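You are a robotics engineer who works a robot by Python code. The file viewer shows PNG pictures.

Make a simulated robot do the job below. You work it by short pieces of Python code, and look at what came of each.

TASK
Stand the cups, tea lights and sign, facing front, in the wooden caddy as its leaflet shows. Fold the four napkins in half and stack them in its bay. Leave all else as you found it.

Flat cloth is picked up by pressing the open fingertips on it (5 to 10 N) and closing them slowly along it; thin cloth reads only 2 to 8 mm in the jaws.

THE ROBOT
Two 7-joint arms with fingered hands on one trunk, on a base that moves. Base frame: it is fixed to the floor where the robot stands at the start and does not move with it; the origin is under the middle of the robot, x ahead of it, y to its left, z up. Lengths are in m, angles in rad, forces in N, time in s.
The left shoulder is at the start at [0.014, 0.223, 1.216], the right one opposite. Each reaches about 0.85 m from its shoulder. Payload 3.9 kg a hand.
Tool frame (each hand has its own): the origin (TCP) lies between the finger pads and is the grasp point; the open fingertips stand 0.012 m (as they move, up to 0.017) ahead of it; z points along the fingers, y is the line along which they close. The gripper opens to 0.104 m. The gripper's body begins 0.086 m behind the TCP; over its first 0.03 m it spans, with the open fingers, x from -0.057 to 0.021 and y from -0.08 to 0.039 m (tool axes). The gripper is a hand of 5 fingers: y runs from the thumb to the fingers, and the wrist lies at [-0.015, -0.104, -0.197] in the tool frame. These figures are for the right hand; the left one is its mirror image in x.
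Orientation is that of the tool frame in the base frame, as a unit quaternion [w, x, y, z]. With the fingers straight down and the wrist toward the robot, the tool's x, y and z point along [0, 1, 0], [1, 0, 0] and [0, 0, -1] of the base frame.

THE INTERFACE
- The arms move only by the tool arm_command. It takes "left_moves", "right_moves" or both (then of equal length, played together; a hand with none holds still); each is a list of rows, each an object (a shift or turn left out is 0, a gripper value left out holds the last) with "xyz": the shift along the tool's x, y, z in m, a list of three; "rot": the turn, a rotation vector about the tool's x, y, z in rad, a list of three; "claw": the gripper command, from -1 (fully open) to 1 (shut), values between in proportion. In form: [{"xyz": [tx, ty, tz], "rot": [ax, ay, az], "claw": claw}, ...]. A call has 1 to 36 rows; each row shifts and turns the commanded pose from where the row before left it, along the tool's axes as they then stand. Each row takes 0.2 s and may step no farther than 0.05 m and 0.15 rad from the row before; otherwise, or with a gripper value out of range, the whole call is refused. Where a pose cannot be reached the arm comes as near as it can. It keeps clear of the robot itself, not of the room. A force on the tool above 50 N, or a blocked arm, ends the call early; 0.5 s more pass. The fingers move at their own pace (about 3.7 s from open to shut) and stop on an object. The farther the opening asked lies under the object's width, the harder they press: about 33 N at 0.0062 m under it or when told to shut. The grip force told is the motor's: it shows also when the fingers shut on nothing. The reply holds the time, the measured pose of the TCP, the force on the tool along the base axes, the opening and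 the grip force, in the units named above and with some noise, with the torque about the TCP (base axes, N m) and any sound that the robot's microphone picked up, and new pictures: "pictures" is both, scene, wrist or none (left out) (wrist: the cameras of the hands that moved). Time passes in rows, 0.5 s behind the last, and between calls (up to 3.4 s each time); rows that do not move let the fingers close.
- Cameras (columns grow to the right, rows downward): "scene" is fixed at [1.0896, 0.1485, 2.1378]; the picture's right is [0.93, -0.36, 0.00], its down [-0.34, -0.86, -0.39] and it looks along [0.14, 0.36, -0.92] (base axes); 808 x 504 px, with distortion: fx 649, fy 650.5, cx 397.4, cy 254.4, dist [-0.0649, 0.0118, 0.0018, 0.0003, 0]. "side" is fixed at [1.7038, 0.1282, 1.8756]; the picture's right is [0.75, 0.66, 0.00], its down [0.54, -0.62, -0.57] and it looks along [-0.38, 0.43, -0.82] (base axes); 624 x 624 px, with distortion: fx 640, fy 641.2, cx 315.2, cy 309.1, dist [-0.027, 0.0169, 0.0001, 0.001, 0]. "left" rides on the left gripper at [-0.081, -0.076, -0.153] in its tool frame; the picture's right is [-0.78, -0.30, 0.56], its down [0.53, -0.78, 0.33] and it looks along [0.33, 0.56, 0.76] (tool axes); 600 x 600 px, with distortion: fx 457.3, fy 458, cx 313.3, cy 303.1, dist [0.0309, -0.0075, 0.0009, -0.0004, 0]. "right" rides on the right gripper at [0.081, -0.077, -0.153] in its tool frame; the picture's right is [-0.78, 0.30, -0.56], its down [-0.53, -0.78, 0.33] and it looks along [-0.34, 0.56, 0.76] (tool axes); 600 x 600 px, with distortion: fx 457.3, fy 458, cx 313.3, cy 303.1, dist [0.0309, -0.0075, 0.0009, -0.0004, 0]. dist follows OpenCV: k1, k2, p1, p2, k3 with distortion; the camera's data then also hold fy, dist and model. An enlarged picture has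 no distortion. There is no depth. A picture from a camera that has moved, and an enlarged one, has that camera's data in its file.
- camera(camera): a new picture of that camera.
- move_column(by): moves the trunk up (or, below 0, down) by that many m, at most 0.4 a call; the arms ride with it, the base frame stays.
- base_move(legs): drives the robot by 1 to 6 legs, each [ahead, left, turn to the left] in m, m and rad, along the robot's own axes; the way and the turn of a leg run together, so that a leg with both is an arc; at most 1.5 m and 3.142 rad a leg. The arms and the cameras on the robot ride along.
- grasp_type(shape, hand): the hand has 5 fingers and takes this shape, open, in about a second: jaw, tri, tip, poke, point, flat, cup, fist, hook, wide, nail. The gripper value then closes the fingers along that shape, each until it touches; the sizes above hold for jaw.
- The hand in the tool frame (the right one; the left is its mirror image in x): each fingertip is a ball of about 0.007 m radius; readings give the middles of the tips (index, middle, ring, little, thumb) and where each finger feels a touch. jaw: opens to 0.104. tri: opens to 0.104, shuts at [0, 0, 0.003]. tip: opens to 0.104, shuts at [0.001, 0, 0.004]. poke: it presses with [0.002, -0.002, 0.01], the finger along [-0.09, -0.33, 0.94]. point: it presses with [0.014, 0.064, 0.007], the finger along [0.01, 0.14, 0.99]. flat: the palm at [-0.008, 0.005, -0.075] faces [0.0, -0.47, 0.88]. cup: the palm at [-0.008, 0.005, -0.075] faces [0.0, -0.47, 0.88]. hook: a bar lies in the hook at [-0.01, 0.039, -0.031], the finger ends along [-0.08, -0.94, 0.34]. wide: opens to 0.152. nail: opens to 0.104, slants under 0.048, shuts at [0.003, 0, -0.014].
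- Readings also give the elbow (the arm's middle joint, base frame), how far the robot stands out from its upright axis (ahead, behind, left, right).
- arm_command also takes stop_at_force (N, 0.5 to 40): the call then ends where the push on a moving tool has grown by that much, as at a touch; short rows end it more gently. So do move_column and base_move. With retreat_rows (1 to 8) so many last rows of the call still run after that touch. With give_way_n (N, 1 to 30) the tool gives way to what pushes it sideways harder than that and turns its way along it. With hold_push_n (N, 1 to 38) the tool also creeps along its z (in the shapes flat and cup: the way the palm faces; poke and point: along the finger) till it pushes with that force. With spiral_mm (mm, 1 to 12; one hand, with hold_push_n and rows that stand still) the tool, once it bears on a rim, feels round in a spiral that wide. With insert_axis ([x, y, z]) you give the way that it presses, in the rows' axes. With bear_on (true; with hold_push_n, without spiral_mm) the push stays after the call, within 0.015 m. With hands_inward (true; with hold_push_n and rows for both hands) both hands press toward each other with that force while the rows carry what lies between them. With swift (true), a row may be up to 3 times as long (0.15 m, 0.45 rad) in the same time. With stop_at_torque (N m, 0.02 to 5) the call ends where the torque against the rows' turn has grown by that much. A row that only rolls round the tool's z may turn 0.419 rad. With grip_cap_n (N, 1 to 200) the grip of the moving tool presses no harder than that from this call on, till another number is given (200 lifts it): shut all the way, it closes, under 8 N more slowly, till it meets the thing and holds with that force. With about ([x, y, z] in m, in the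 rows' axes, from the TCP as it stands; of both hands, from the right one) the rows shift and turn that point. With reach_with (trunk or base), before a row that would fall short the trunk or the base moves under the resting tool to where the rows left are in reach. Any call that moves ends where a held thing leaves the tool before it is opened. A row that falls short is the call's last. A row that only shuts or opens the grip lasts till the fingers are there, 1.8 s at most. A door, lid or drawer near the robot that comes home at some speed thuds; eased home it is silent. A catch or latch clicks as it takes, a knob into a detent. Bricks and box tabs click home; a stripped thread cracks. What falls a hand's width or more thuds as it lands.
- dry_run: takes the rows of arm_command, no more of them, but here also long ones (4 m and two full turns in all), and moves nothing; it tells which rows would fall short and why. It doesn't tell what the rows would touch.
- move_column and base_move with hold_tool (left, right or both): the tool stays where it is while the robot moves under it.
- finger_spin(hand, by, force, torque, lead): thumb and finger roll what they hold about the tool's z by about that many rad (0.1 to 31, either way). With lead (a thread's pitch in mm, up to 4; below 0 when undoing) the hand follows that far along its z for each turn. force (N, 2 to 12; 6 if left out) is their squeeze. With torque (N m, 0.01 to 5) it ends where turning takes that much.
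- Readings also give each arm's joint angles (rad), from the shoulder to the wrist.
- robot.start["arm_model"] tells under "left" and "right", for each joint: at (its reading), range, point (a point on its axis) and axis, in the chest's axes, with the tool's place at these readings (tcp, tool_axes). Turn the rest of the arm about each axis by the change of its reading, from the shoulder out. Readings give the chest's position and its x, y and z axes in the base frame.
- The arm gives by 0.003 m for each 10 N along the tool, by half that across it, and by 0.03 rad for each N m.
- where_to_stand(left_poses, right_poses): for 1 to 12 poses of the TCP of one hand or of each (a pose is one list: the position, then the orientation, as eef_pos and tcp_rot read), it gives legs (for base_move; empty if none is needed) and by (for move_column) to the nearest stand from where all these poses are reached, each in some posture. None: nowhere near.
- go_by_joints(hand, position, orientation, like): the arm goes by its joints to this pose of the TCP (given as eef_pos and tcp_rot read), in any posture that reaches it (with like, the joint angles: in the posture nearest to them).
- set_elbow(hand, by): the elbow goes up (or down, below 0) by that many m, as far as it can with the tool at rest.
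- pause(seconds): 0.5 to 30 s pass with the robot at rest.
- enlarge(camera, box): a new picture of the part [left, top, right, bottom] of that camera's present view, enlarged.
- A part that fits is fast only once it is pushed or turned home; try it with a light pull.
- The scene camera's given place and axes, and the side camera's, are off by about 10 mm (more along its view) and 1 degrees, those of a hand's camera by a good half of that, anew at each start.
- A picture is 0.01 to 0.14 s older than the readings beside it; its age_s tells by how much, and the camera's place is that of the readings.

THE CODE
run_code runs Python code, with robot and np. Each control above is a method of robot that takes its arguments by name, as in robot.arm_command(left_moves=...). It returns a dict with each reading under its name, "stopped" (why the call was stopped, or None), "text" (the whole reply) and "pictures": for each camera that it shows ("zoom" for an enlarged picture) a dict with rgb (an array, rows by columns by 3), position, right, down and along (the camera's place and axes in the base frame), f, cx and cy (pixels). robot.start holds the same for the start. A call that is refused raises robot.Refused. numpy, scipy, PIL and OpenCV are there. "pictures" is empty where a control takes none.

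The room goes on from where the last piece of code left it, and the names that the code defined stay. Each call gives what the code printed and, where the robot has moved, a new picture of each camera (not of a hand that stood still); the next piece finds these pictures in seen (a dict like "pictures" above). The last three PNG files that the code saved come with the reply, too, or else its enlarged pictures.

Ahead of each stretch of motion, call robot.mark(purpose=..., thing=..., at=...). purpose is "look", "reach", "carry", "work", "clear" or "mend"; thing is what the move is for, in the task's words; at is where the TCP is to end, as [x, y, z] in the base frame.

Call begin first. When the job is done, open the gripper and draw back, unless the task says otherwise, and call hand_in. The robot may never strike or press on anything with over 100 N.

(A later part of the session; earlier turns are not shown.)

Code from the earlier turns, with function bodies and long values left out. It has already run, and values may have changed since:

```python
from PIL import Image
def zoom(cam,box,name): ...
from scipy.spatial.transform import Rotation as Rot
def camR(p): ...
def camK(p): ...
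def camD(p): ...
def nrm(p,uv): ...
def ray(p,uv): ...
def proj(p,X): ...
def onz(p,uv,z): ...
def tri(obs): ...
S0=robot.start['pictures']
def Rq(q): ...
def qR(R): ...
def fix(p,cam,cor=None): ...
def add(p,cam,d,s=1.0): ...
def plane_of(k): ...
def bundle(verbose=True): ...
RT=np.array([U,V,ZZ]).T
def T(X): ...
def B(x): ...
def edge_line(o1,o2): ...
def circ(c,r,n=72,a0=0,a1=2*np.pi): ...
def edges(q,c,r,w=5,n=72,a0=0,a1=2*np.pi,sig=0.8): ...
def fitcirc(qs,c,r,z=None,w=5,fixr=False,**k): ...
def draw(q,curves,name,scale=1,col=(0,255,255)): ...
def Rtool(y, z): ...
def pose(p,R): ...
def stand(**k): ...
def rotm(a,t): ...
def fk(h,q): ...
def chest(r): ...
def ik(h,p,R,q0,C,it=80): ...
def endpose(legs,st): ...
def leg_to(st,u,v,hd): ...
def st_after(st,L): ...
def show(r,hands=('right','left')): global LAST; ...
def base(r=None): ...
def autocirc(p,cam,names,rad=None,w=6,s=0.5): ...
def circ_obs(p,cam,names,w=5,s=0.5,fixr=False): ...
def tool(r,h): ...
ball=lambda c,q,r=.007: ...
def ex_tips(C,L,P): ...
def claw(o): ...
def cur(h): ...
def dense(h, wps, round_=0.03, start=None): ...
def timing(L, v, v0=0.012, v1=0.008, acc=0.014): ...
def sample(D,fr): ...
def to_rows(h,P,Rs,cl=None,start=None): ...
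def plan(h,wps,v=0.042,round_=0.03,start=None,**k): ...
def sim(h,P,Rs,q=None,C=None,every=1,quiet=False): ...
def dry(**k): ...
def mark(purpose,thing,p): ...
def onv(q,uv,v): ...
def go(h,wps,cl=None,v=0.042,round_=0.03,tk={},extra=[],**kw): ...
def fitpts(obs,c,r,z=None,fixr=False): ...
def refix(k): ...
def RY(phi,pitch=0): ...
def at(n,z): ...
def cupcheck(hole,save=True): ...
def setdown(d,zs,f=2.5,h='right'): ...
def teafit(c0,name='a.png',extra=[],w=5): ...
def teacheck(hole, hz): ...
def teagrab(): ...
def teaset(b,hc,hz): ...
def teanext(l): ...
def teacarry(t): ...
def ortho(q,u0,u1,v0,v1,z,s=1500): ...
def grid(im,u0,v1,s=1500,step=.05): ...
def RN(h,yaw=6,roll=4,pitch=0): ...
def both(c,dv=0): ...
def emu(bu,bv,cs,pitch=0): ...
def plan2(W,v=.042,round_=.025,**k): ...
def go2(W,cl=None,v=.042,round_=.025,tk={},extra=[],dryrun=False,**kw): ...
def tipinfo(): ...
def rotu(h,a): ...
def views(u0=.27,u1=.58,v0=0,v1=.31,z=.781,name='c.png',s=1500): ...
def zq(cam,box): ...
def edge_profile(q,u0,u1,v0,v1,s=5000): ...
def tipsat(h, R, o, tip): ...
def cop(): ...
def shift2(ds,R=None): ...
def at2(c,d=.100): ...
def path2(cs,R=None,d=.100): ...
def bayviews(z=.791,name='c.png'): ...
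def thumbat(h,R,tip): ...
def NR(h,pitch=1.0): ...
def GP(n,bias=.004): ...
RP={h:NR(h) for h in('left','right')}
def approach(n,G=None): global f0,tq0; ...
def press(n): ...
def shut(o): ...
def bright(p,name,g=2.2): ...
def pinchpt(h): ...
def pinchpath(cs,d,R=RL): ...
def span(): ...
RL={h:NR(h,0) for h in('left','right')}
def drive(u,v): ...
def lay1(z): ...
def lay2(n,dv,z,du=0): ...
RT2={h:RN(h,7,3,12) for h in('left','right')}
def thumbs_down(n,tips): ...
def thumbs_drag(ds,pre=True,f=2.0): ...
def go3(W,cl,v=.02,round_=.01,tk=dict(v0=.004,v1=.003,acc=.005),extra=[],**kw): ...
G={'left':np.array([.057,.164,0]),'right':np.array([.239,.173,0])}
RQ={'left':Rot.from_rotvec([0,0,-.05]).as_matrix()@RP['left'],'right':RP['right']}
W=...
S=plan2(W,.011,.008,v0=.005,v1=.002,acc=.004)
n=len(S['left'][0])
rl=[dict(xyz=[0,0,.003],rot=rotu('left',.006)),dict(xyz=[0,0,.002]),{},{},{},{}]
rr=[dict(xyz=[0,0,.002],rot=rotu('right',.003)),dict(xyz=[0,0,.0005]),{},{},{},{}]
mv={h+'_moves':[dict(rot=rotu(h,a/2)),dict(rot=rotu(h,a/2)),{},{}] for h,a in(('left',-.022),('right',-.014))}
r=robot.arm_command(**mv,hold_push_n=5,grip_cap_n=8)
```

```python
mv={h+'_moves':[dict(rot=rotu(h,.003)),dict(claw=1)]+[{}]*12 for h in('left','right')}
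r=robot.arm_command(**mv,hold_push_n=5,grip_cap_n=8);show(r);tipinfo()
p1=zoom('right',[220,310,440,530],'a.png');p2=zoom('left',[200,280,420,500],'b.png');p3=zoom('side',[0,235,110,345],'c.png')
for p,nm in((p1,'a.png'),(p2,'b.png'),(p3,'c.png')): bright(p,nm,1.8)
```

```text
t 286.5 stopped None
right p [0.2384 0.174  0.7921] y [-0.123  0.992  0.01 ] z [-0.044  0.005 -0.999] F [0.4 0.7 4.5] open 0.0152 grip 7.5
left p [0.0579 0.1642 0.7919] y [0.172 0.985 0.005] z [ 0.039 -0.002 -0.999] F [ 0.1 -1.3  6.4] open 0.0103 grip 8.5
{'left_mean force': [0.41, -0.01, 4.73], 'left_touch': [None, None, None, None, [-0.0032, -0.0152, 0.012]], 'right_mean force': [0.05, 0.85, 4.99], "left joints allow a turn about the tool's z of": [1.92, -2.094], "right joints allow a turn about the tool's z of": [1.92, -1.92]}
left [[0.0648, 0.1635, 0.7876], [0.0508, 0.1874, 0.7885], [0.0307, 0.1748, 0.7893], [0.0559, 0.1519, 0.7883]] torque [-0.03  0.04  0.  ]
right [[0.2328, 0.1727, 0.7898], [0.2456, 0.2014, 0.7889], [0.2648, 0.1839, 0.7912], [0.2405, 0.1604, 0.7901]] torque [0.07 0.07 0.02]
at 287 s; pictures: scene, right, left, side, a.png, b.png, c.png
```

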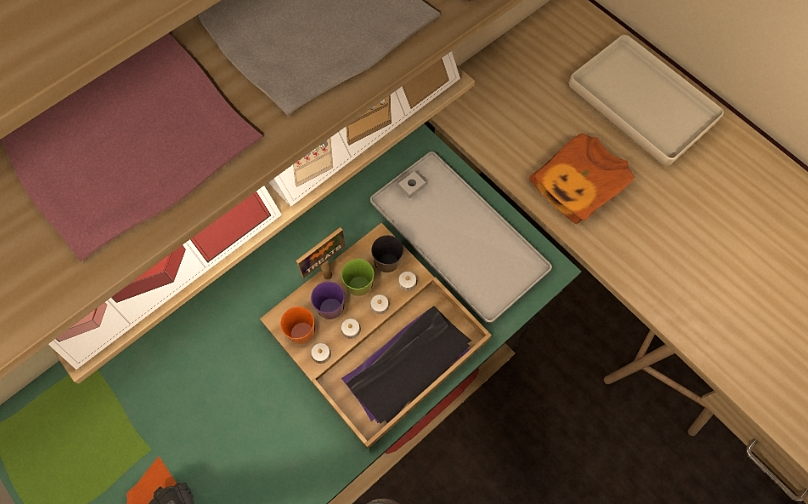

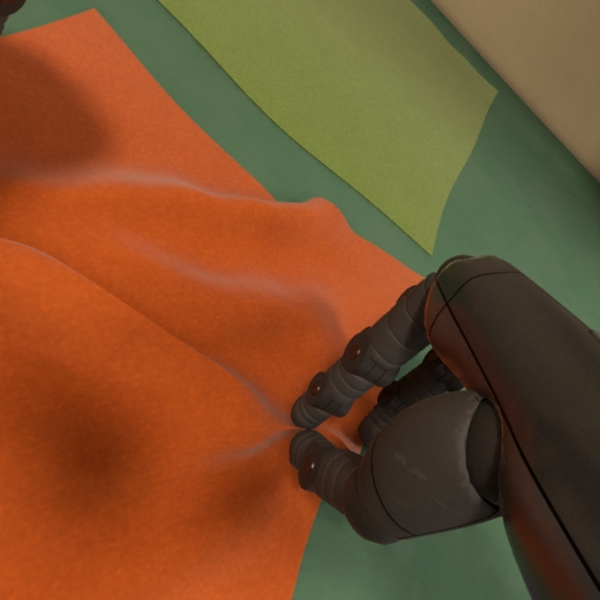

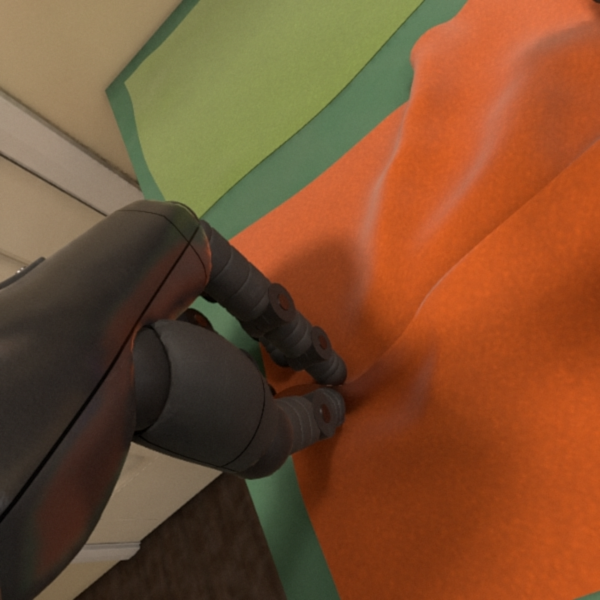

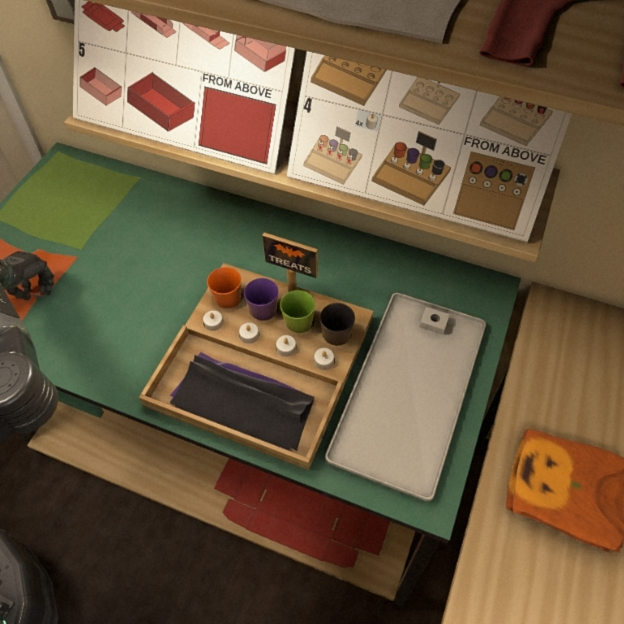

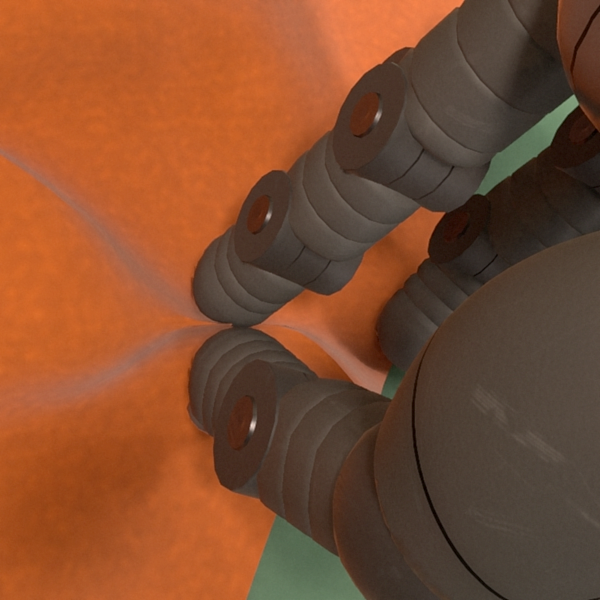

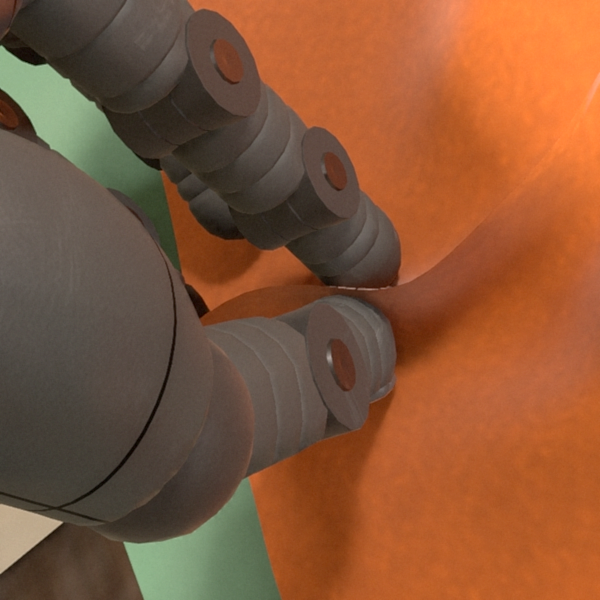

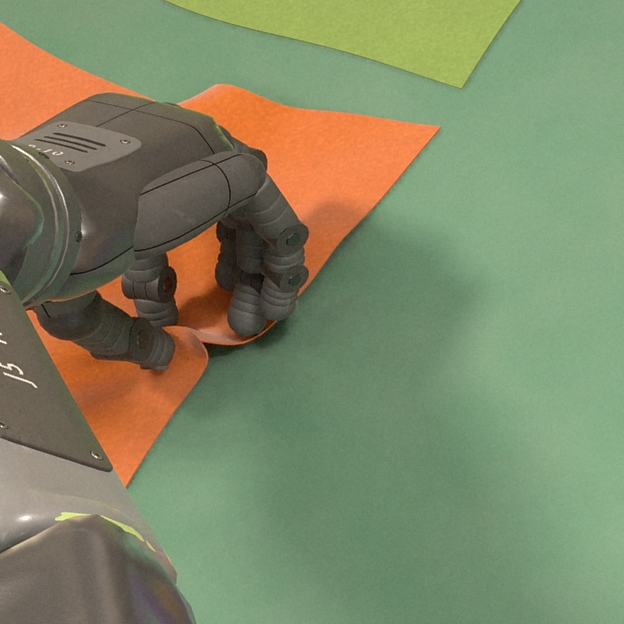

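```python
mark('carry','orange napkin',cur('right')[0]+[0,-.005,.05])
W={'left':[(cur('left')[0]+[0,0,.02],cur('left')[1]),(cur('left')[0]+[-.002,0,.05],RL['left'])],
   'right':[(cur('right')[0]+[0,0,.02],cur('right')[1]),(cur('right')[0]+[.002,-.007,.05],RL['right'])]}
r=go3(W,{},v=.012,tk=dict(v0=.002,v1=.006,acc=.003),grip_cap_n=10);tipinfo()
p3=zoom('side',[0,215,130,345],'c.png');bright(p3,'c.png',1.8)
```

```text
7 rows
t 288.4 stopped None
right p [0.2405 0.1663 0.8389] y [-0.123  0.992 -0.002] z [-0.035 -0.006 -0.999] F [ 0.4 -0.4 -0.2] open 0.0125 grip 10.0
left p [0.0551 0.1638 0.8395] y [ 0.118  0.993 -0.006] z [ 0.035 -0.01  -0.999] F [ 0.2 -0.3  0.5] open 0.008 grip 10.2
{"left joints allow a turn about the tool's z of": [1.92, -1.92], "right joints allow a turn about the tool's z of": [1.92, -1.92]}
left [[0.0614, 0.1643, 0.836], [0.0459, 0.1844, 0.8357], [0.0284, 0.1717, 0.8381], [0.0535, 0.1527, 0.837]] torque [-0.01  0.04  0.02]
right [[0.2355, 0.1664, 0.8363], [0.2483, 0.189, 0.8351], [0.2674, 0.176, 0.8376], [0.2428, 0.1544, 0.8361]] torque [0.06 0.06 0.  ]
at 289 s; pictures: scene, right, left, side, c.png
```

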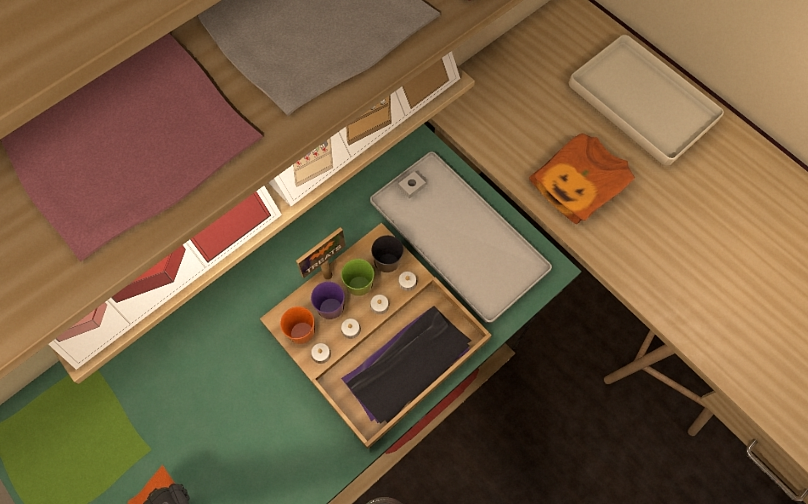

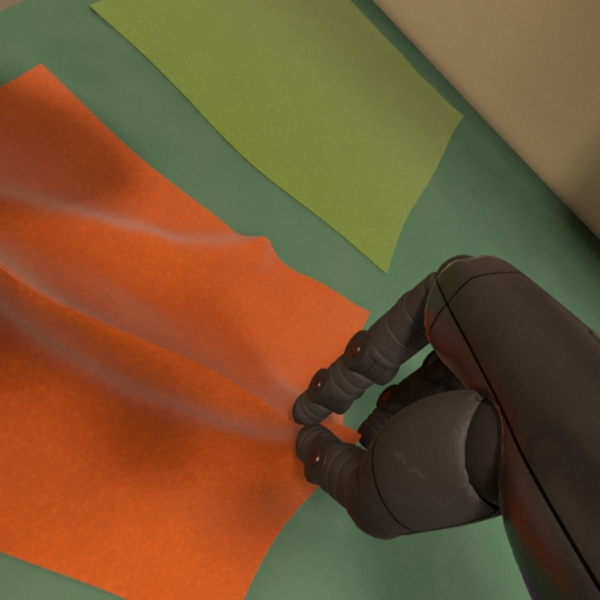

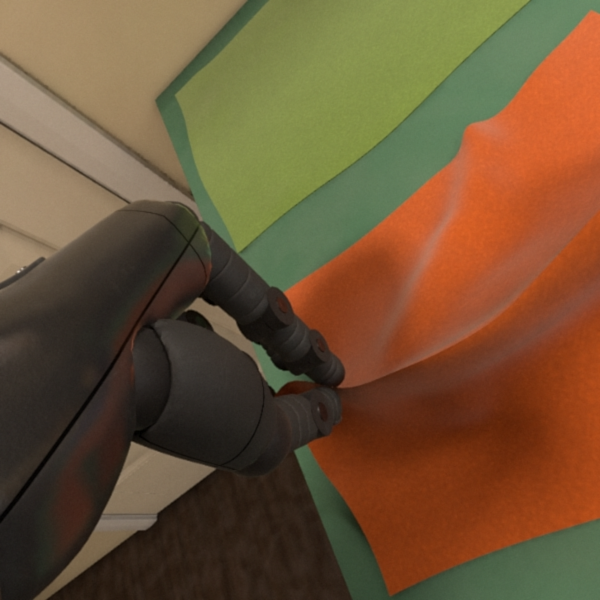

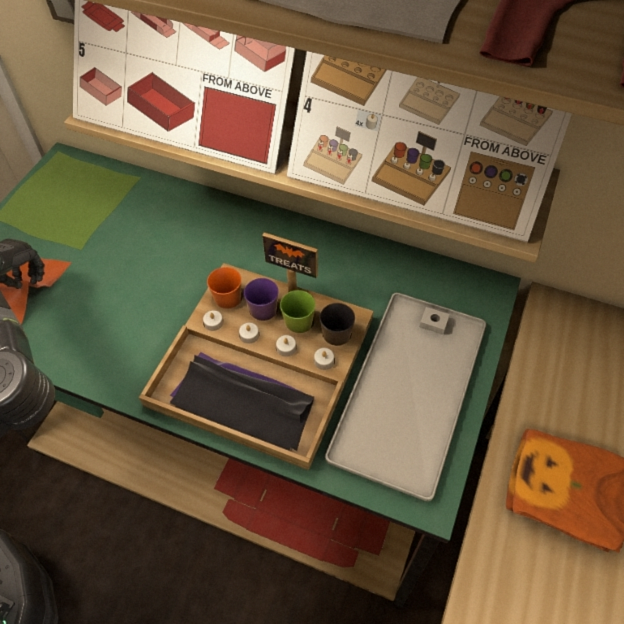

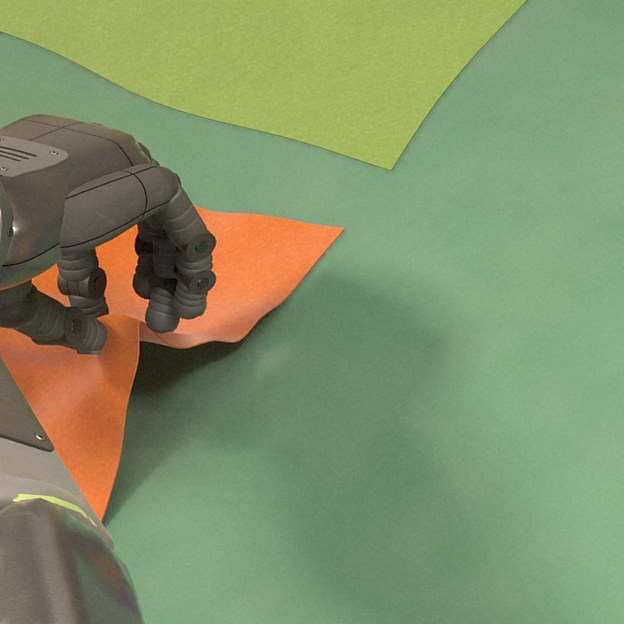

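```python
c0,dd=span();print(c0,dd);dd=.095
mark('carry','orange napkin',[.143+dd,-.022,.945])
W=pinchpath([[.146,.15,.885],[.145,.10,.93],[.143,-.022,.945]],dd)
r=go3(W,{},v=.028,round_=.025,tk=dict(v0=.005,v1=.006,acc=.005));tipinfo()
bright(robot.camera(camera='left')['pictures']['left'],'a.png',1.7)
bright(robot.camera(camera='right')['pictures']['right'],'b.png',1.7)
```

```text
[0.1483 0.1595 0.8363] 0.09087420353830909
13 rows
t 293.5 stopped None
right p [ 0.2393 -0.0163  0.945 ] y [-0.121  0.993 -0.001] z [-0.049 -0.007 -0.999] F [ 0.2 -0.3 -0.4] open 0.0118 grip 11.0
left p [ 0.0459 -0.0169  0.9438] y [0.124 0.992 0.004] z [ 0.053 -0.002 -0.999] F [ 0.4 -0.4  0.6] open 0.008 grip 10.1
{"left joints allow a turn about the tool's z of": [3.84, -2.443], "right joints allow a turn about the tool's z of": [2.443, -3.84]}
left [[0.0522, -0.0164, 0.9404], [0.0369, 0.0038, 0.94], [0.0193, -0.0089, 0.942], [0.0443, -0.028, 0.9411]] torque [0.02 0.06 0.01]
right [[0.2343, -0.0162, 0.9424], [0.2472, 0.0063, 0.9411], [0.2667, -0.008, 0.9445], [0.2428, -0.0264, 0.9437]] torque [0.05 0.09 0.  ]
at 295 s; pictures: scene, right, left, side, a.png, b.png
```

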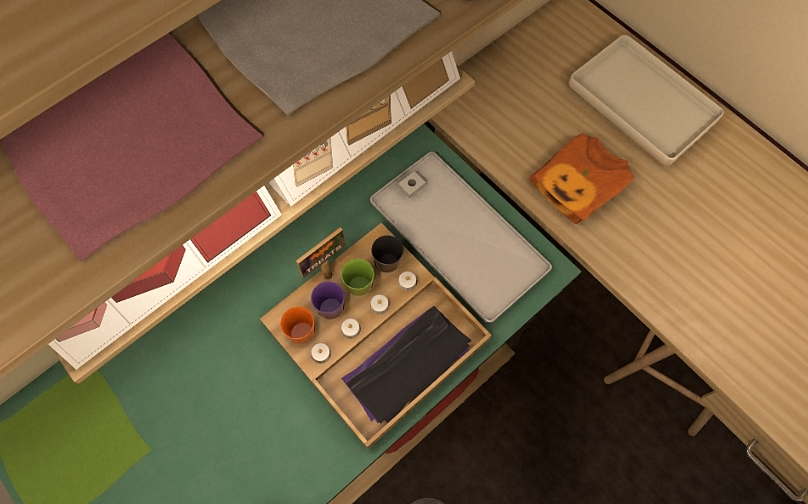

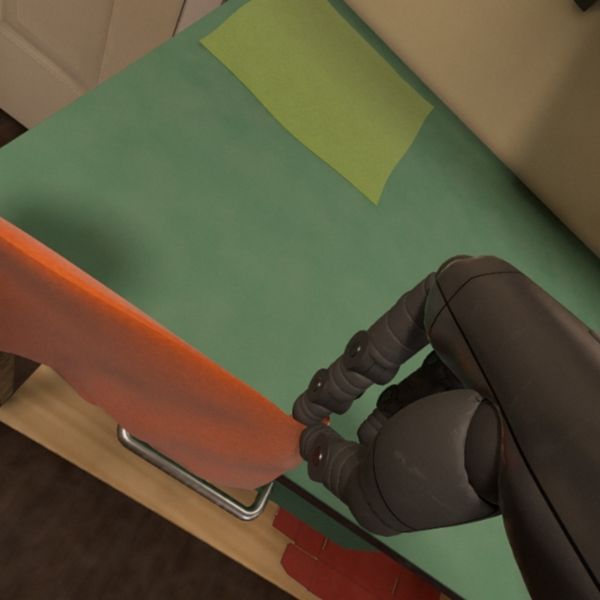

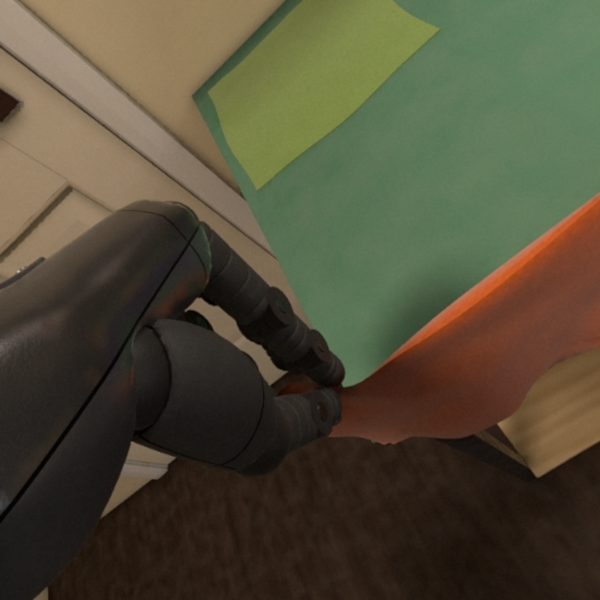

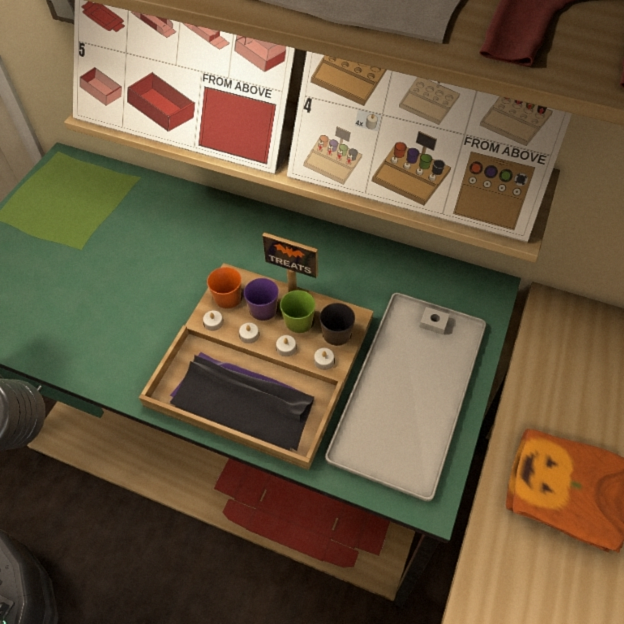

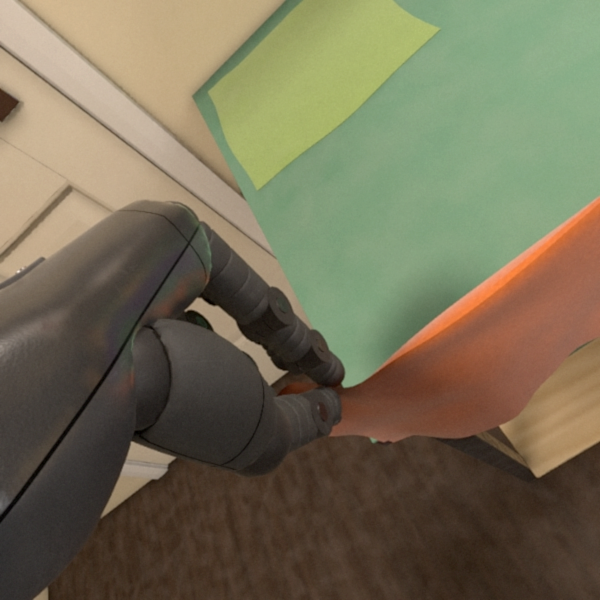

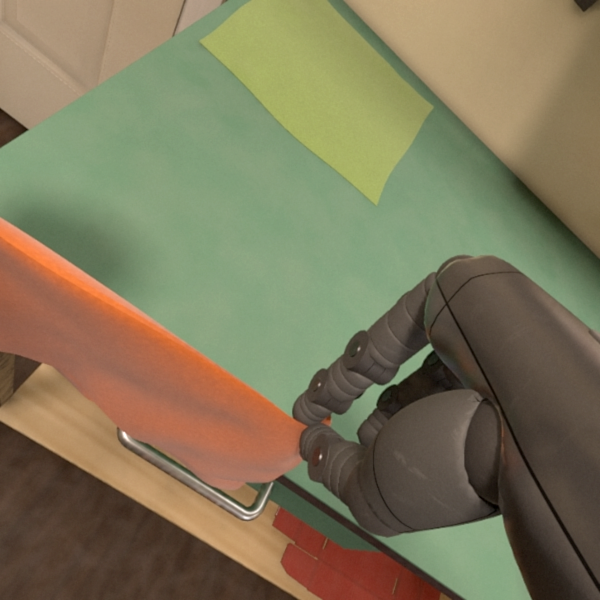

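```python
mark('carry','orange napkin',[.769+dd,-.022,.945])
drive(.769,-.47);tipinfo();print(span())
q=bayviews(.80)
p3=zoom('side',[90,320,350,580],'a.png');bright(p3,'a.png',1.9)
```

```text
t 299.9 stopped None
right p [ 0.8653 -0.0159  0.9452] y [-0.121  0.993 -0.001] z [-0.047 -0.007 -0.999] F [-0.1 -0.3 -0.1] open 0.011 grip 10.6
left p [ 0.6719 -0.0163  0.9437] y [0.128 0.992 0.003] z [ 0.052 -0.004 -0.999] F [ 0.2 -0.4  0.5] open 0.0076 grip 9.8
base [ 0.7715 -0.4776] 90.00543354131216 chest [ 0.7705 -0.4318  1.0033] [[0.003, 0.969, -0.248], [-1.0, 0.003, -0.001], [-0.0, 0.248, 0.969]] [0.52, 0.44, 0.5, 0.49] [-0.126, 0.265]
left [[0.6774, -0.0151, 0.9401], [0.6629, 0.0044, 0.9398], [0.6452, -0.0082, 0.9419], [0.6702, -0.0274, 0.9411]] torque [0.01 0.01 0.  ]
right [[0.8604, -0.0152, 0.9416], [0.8731, 0.0067, 0.9413], [0.8927, -0.0076, 0.9448], [0.8695, -0.025, 0.9433]] torque [0.04 0.07 0.01]
(array([ 0.7694, -0.0207,  0.9415]), np.float64(0.09558533451540914))
at 304 s; pictures: scene, right, left, side, c.png, a.png
```

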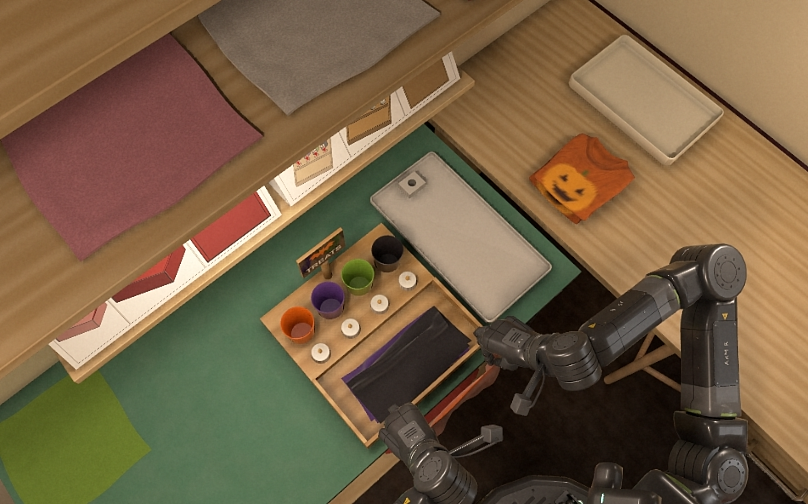

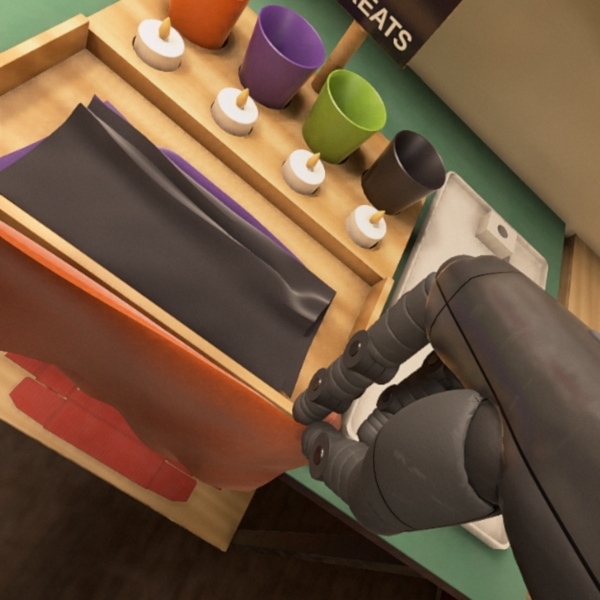

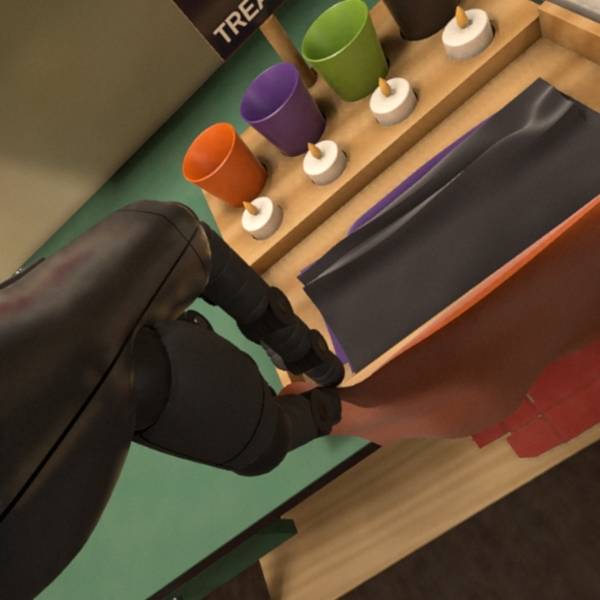

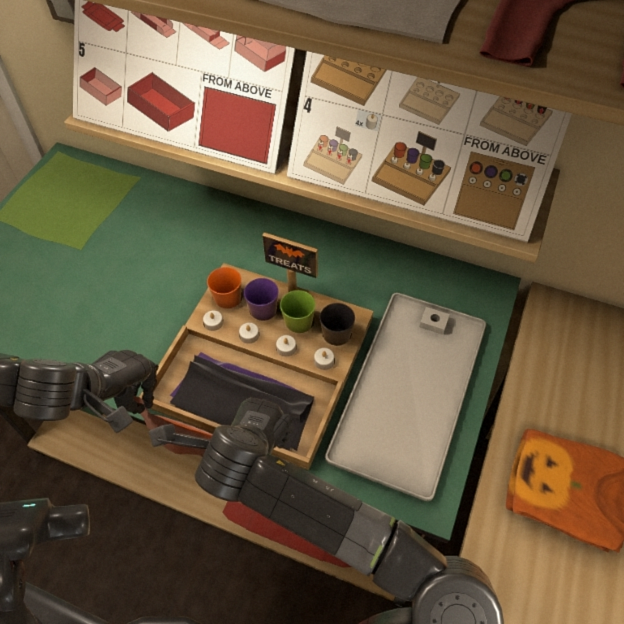

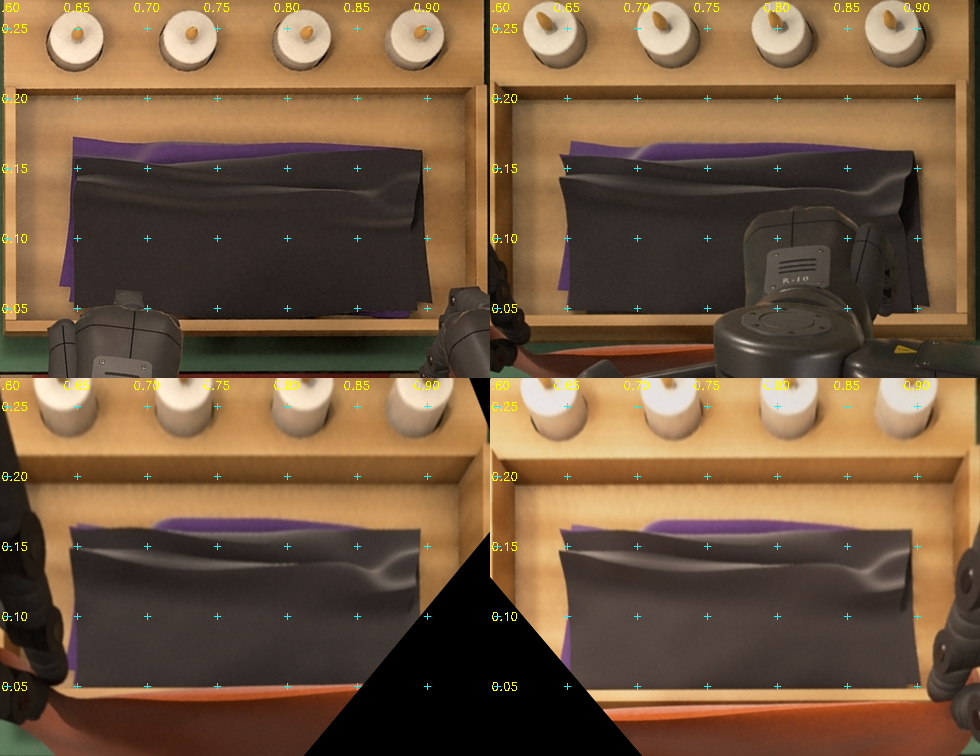

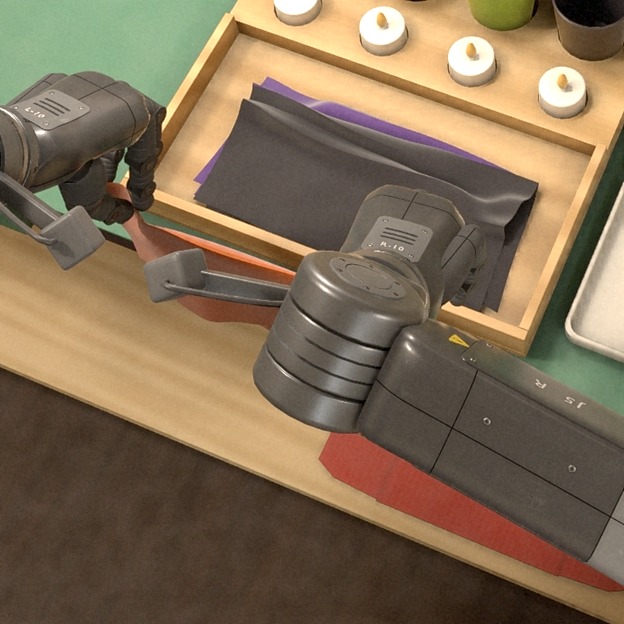

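```python
mark('carry','orange napkin',[.769+dd,.14,.839])
dd=.0955
W=pinchpath([[.770,-.022,.89],[.771,.02,.866],[.772,.08,.853],[.772,.138,.840]],dd)
r=go3(W,{},v=.02,round_=.02,tk=dict(v0=.006,v1=.005,acc=.005));tipinfo()
q=bayviews(.808)
p3=zoom('side',[120,300,350,530],'a.png');bright(p3,'a.png',1.7)
```

```text
15 rows
t 308.7 stopped None
right p [0.8688 0.1422 0.8398] y [-0.119  0.993  0.002] z [-0.055 -0.004 -0.998] F [-0.  -0.3 -0.1] open 0.0106 grip 9.6
left p [0.6751 0.1438 0.8404] y [0.12  0.993 0.004] z [ 0.053 -0.002 -0.999] F [ 0.5 -0.6  0.5] open 0.0076 grip 9.9
{"left joints allow a turn about the tool's z of": [2.269, -2.269], "right joints allow a turn about the tool's z of": [2.269, -2.269]}
left [[0.6807, 0.1451, 0.8368], [0.666, 0.1645, 0.8366], [0.6484, 0.1518, 0.8386], [0.6735, 0.1327, 0.8377]] torque [0.04 0.04 0.02]
right [[0.8635, 0.1429, 0.8379], [0.8771, 0.1645, 0.8368], [0.8963, 0.149, 0.8377], [0.873, 0.133, 0.8378]] torque [0.03 0.06 0.01]
at 312 s; pictures: scene, right, left, side, c.png, a.png
```

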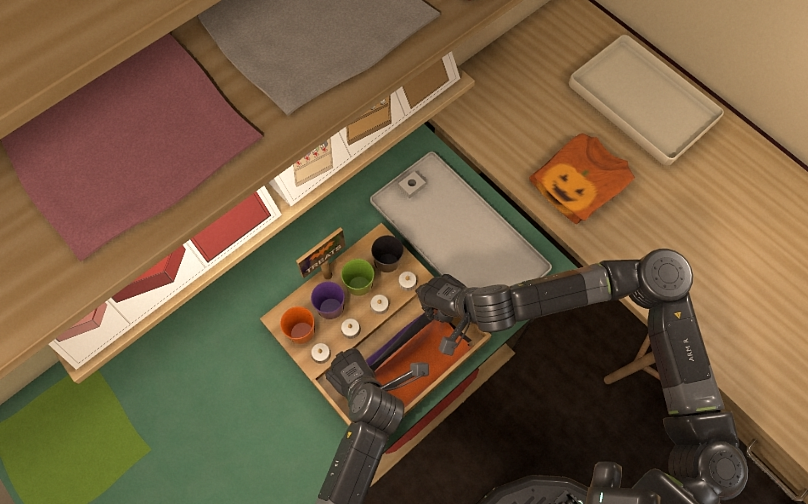

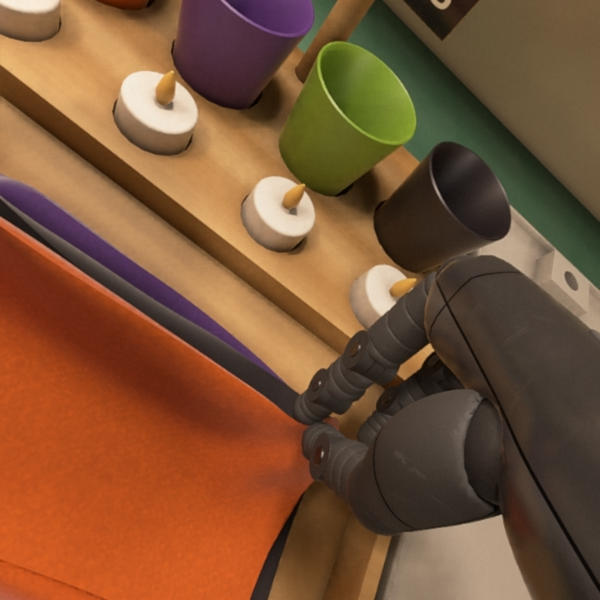

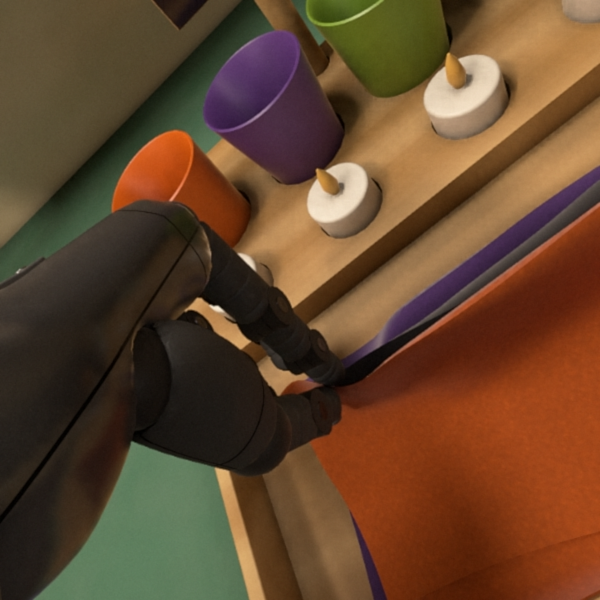

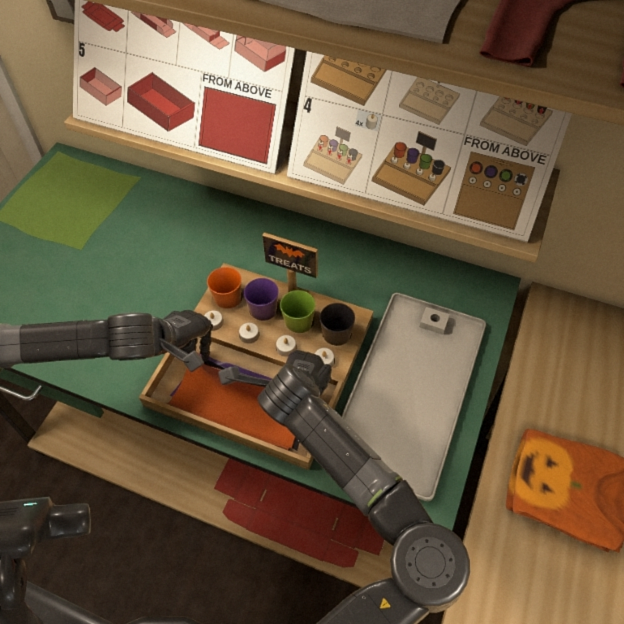

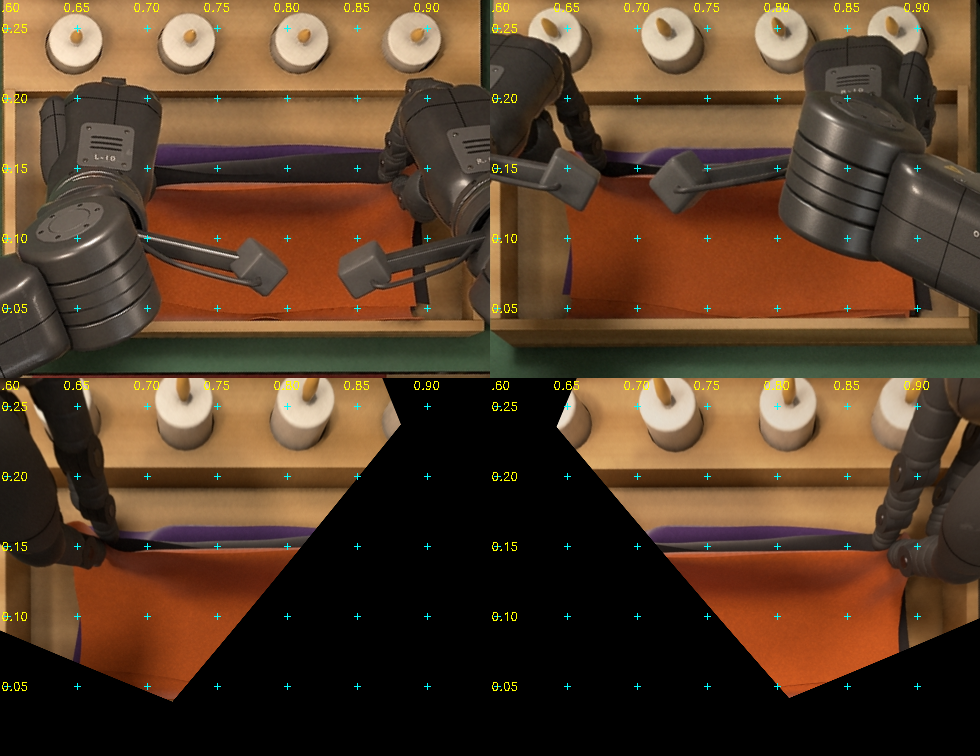

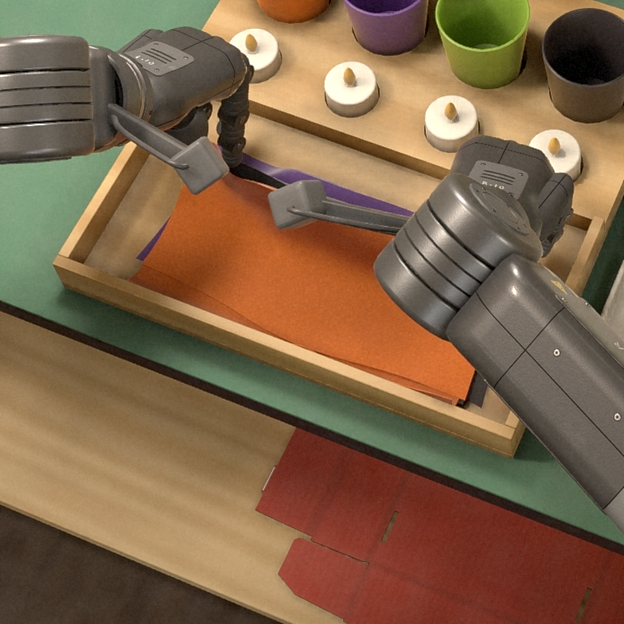

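```python
def lay3(n,dv,z,du=0,back=.012):
    mark('carry',n+' napkin',cur('right')[0]*[1,1,0]+[du,dv[1],z])
    z0=cur('right')[0][2]
    W={h:[(cur(h)[0]*[1,1,0]+[du*.6,dv[i]*.65,z+.6*(z0-z)],RL[h]),(cur(h)[0]*[1,1,0]+[du,dv[i],z],RL[h])] for i,h in enumerate(('left','right'))}
    r=go3(W,{},v=.009,round_=.006,tk=dict(v0=.004,v1=.003,acc=.004))
    mark('clear',n+' napkin',cur('right')[0]+[0,back,.06])
    mv={}
    for h in('left','right'):
        p,R=cur(h);P=[p+[0,back*k,0] for k in(.2,.45,.7,.9)]+[p+[0,back,.002],p+[0,back+.001,.008],p+[0,back+.001,.019],p+[0,back,.034],p+[0,back-.003,.049],p+[0,back-.007,.058]]
        mv[h+'_moves']=to_rows(h,P,[RL[h]]*len(P),claw(.022))
    r=robot.arm_command(**mv);show(r);tipinfo()
lay3('orange',(.026,.027),.827,du=.001,back=.011)
q=bayviews(.808)
p3=zoom('side',[120,300,350,530],'a.png');bright(p3,'a.png',1.7)
```

```text
5 rows
t 315.1 stopped None
right p [0.8692 0.1688 0.8271] y [-0.123  0.992  0.001] z [-0.039 -0.004 -0.999] F [ 0.  -0.2 -0.1] open 0.0103 grip 10.3
left p [0.6767 0.1689 0.8265] y [ 0.12   0.993 -0.006] z [ 0.037 -0.011 -0.999] F [ 0.2 -0.8  0.6] open 0.0076 grip 9.8
{"left joints allow a turn about the tool's z of": [1.92, -1.92], "right joints allow a turn about the tool's z of": [1.92, -1.92]}
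t 317.4 stopped None
right p [0.8698 0.173  0.885 ] y [-0.123  0.992  0.001] z [-0.039 -0.004 -0.999] F [ 0.5 -0.4 -0.1] open 0.0213 grip 0.1
left p [0.6761 0.173  0.8844] y [0.128 0.992 0.002] z [ 0.042 -0.004 -0.999] F [ 0.2 -0.5  0.3] open 0.022 grip 0.0
{"left joints allow a turn about the tool's z of": [1.745, -1.92], "right joints allow a turn about the tool's z of": [1.92, -1.745]}
left [[0.6844, 0.1894, 0.881], [0.6681, 0.1928, 0.8799], [0.6512, 0.1945, 0.8821], [0.6736, 0.1546, 0.8821]] torque [0.06 0.04 0.02]
right [[0.8613, 0.1898, 0.8814], [0.8777, 0.1919, 0.8803], [0.8953, 0.1943, 0.8835], [0.8718, 0.1541, 0.8829]] torque [ 0.05  0.07 -0.01]
at 317 s; pictures: scene, right, left, side, c.png, a.png
```

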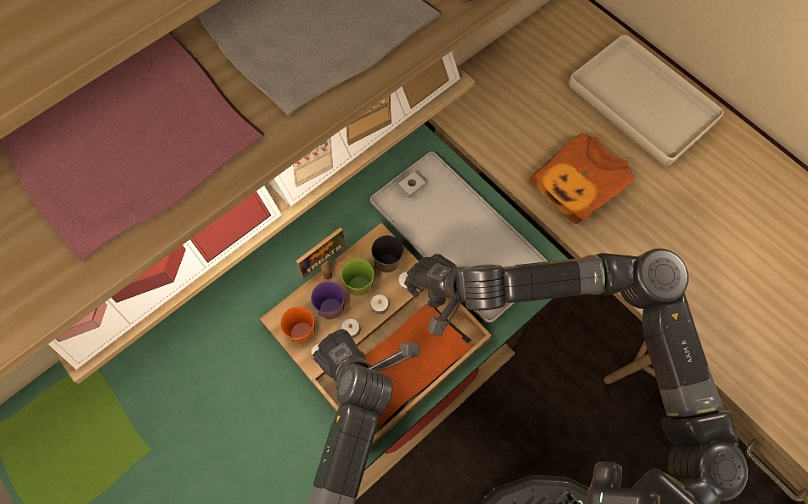

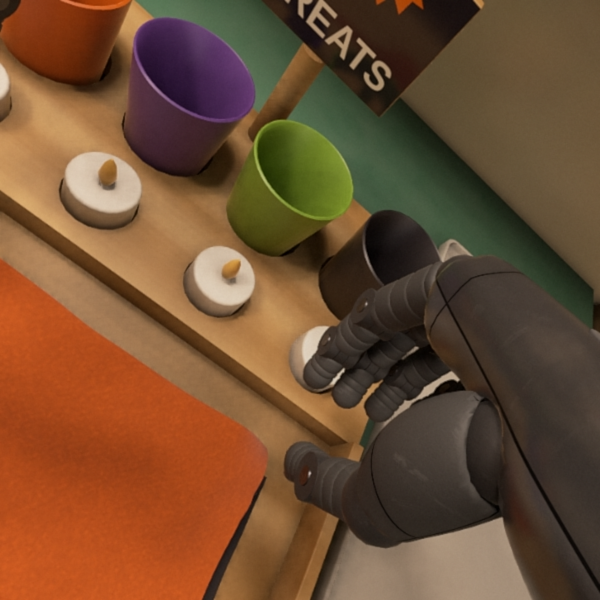

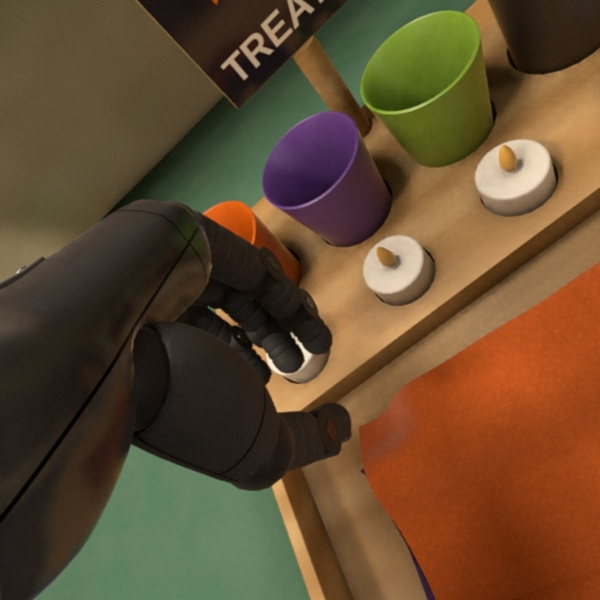

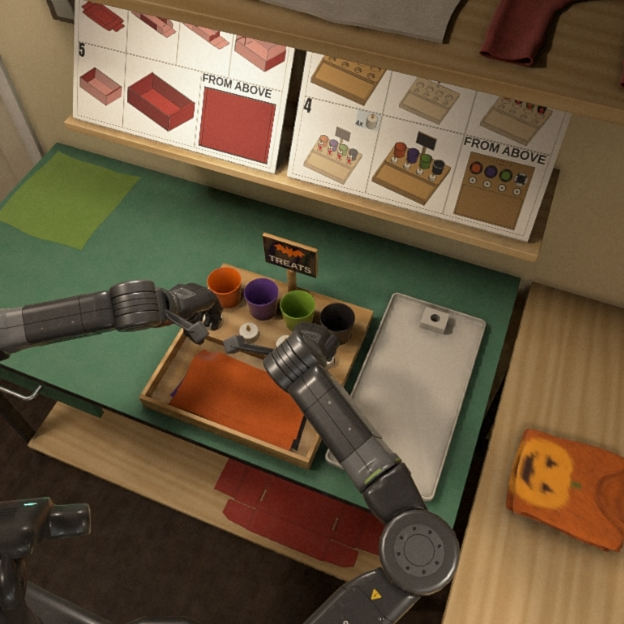

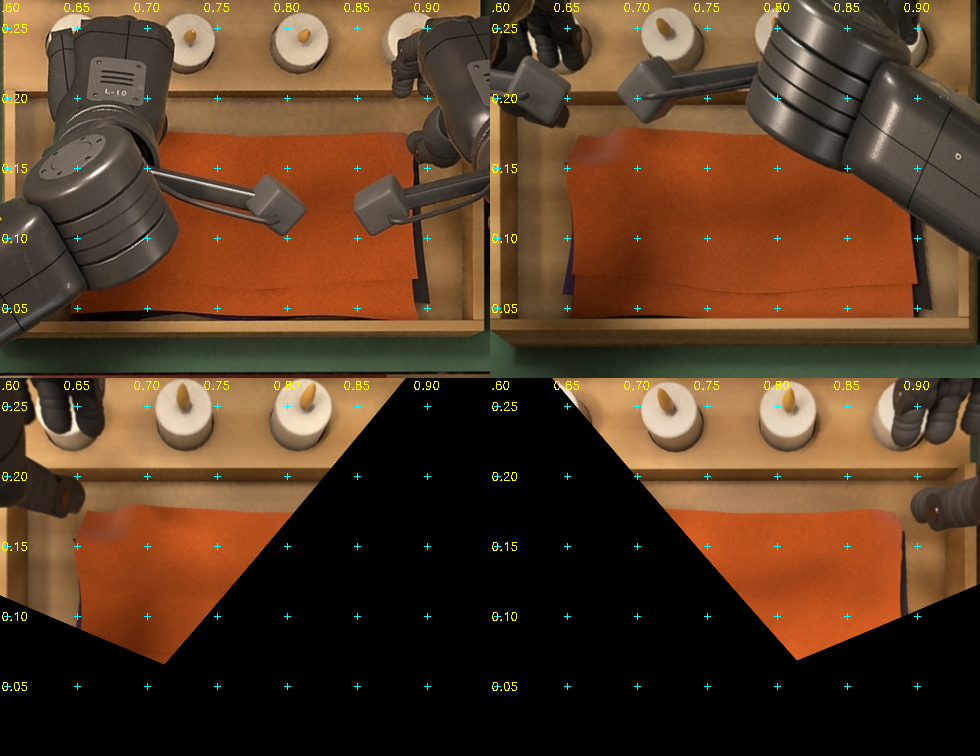

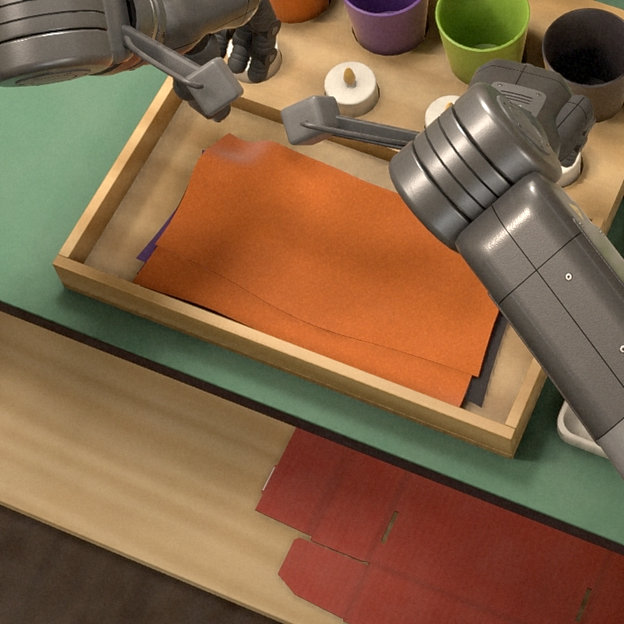

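```python
print({h:(RT.T@RT2[h]).round(3).tolist() for h in RT2})
def zbox(cam,c,w):
    uv=proj(fix(S0[cam],cam),B(c))[0];box=[int(uv[0]-w),int(uv[1]-w),int(uv[0]+w),int(uv[1]+w)]
    return fix(robot.enlarge(camera=cam,box=box)['pictures']['zoom'],cam)
Z={}
ims=[]
for cam in('scene','side'):
    row=[]
    for nm,c in(('L',[.655,.062,.805]),('R',[.893,.06,.805])):
        Z[cam,nm]=zbox(cam,c,26);im=Z[cam,nm]['rgb'];print(cam,nm,im.shape)
        row.append(np.clip(255*(im/255.)**.8*1.15,0,255).astype('u1'))
    ims.append(np.hstack(row))
Image.fromarray(ims[0]).save('a.png');Image.fromarray(ims[1]).save('b.png')
```

```text
{'left': [[-0.991, 0.108, 0.076], [0.122, 0.972, 0.2], [-0.052, 0.208, -0.977]], 'right': [[-0.991, -0.108, -0.076], [-0.122, 0.972, 0.2], [0.052, 0.208, -0.977]]}
scene L (507, 808, 3)
scene R (507, 808, 3)
side L (624, 624, 3)
side R (624, 624, 3)
at 317 s; pictures: a.png, b.png
```

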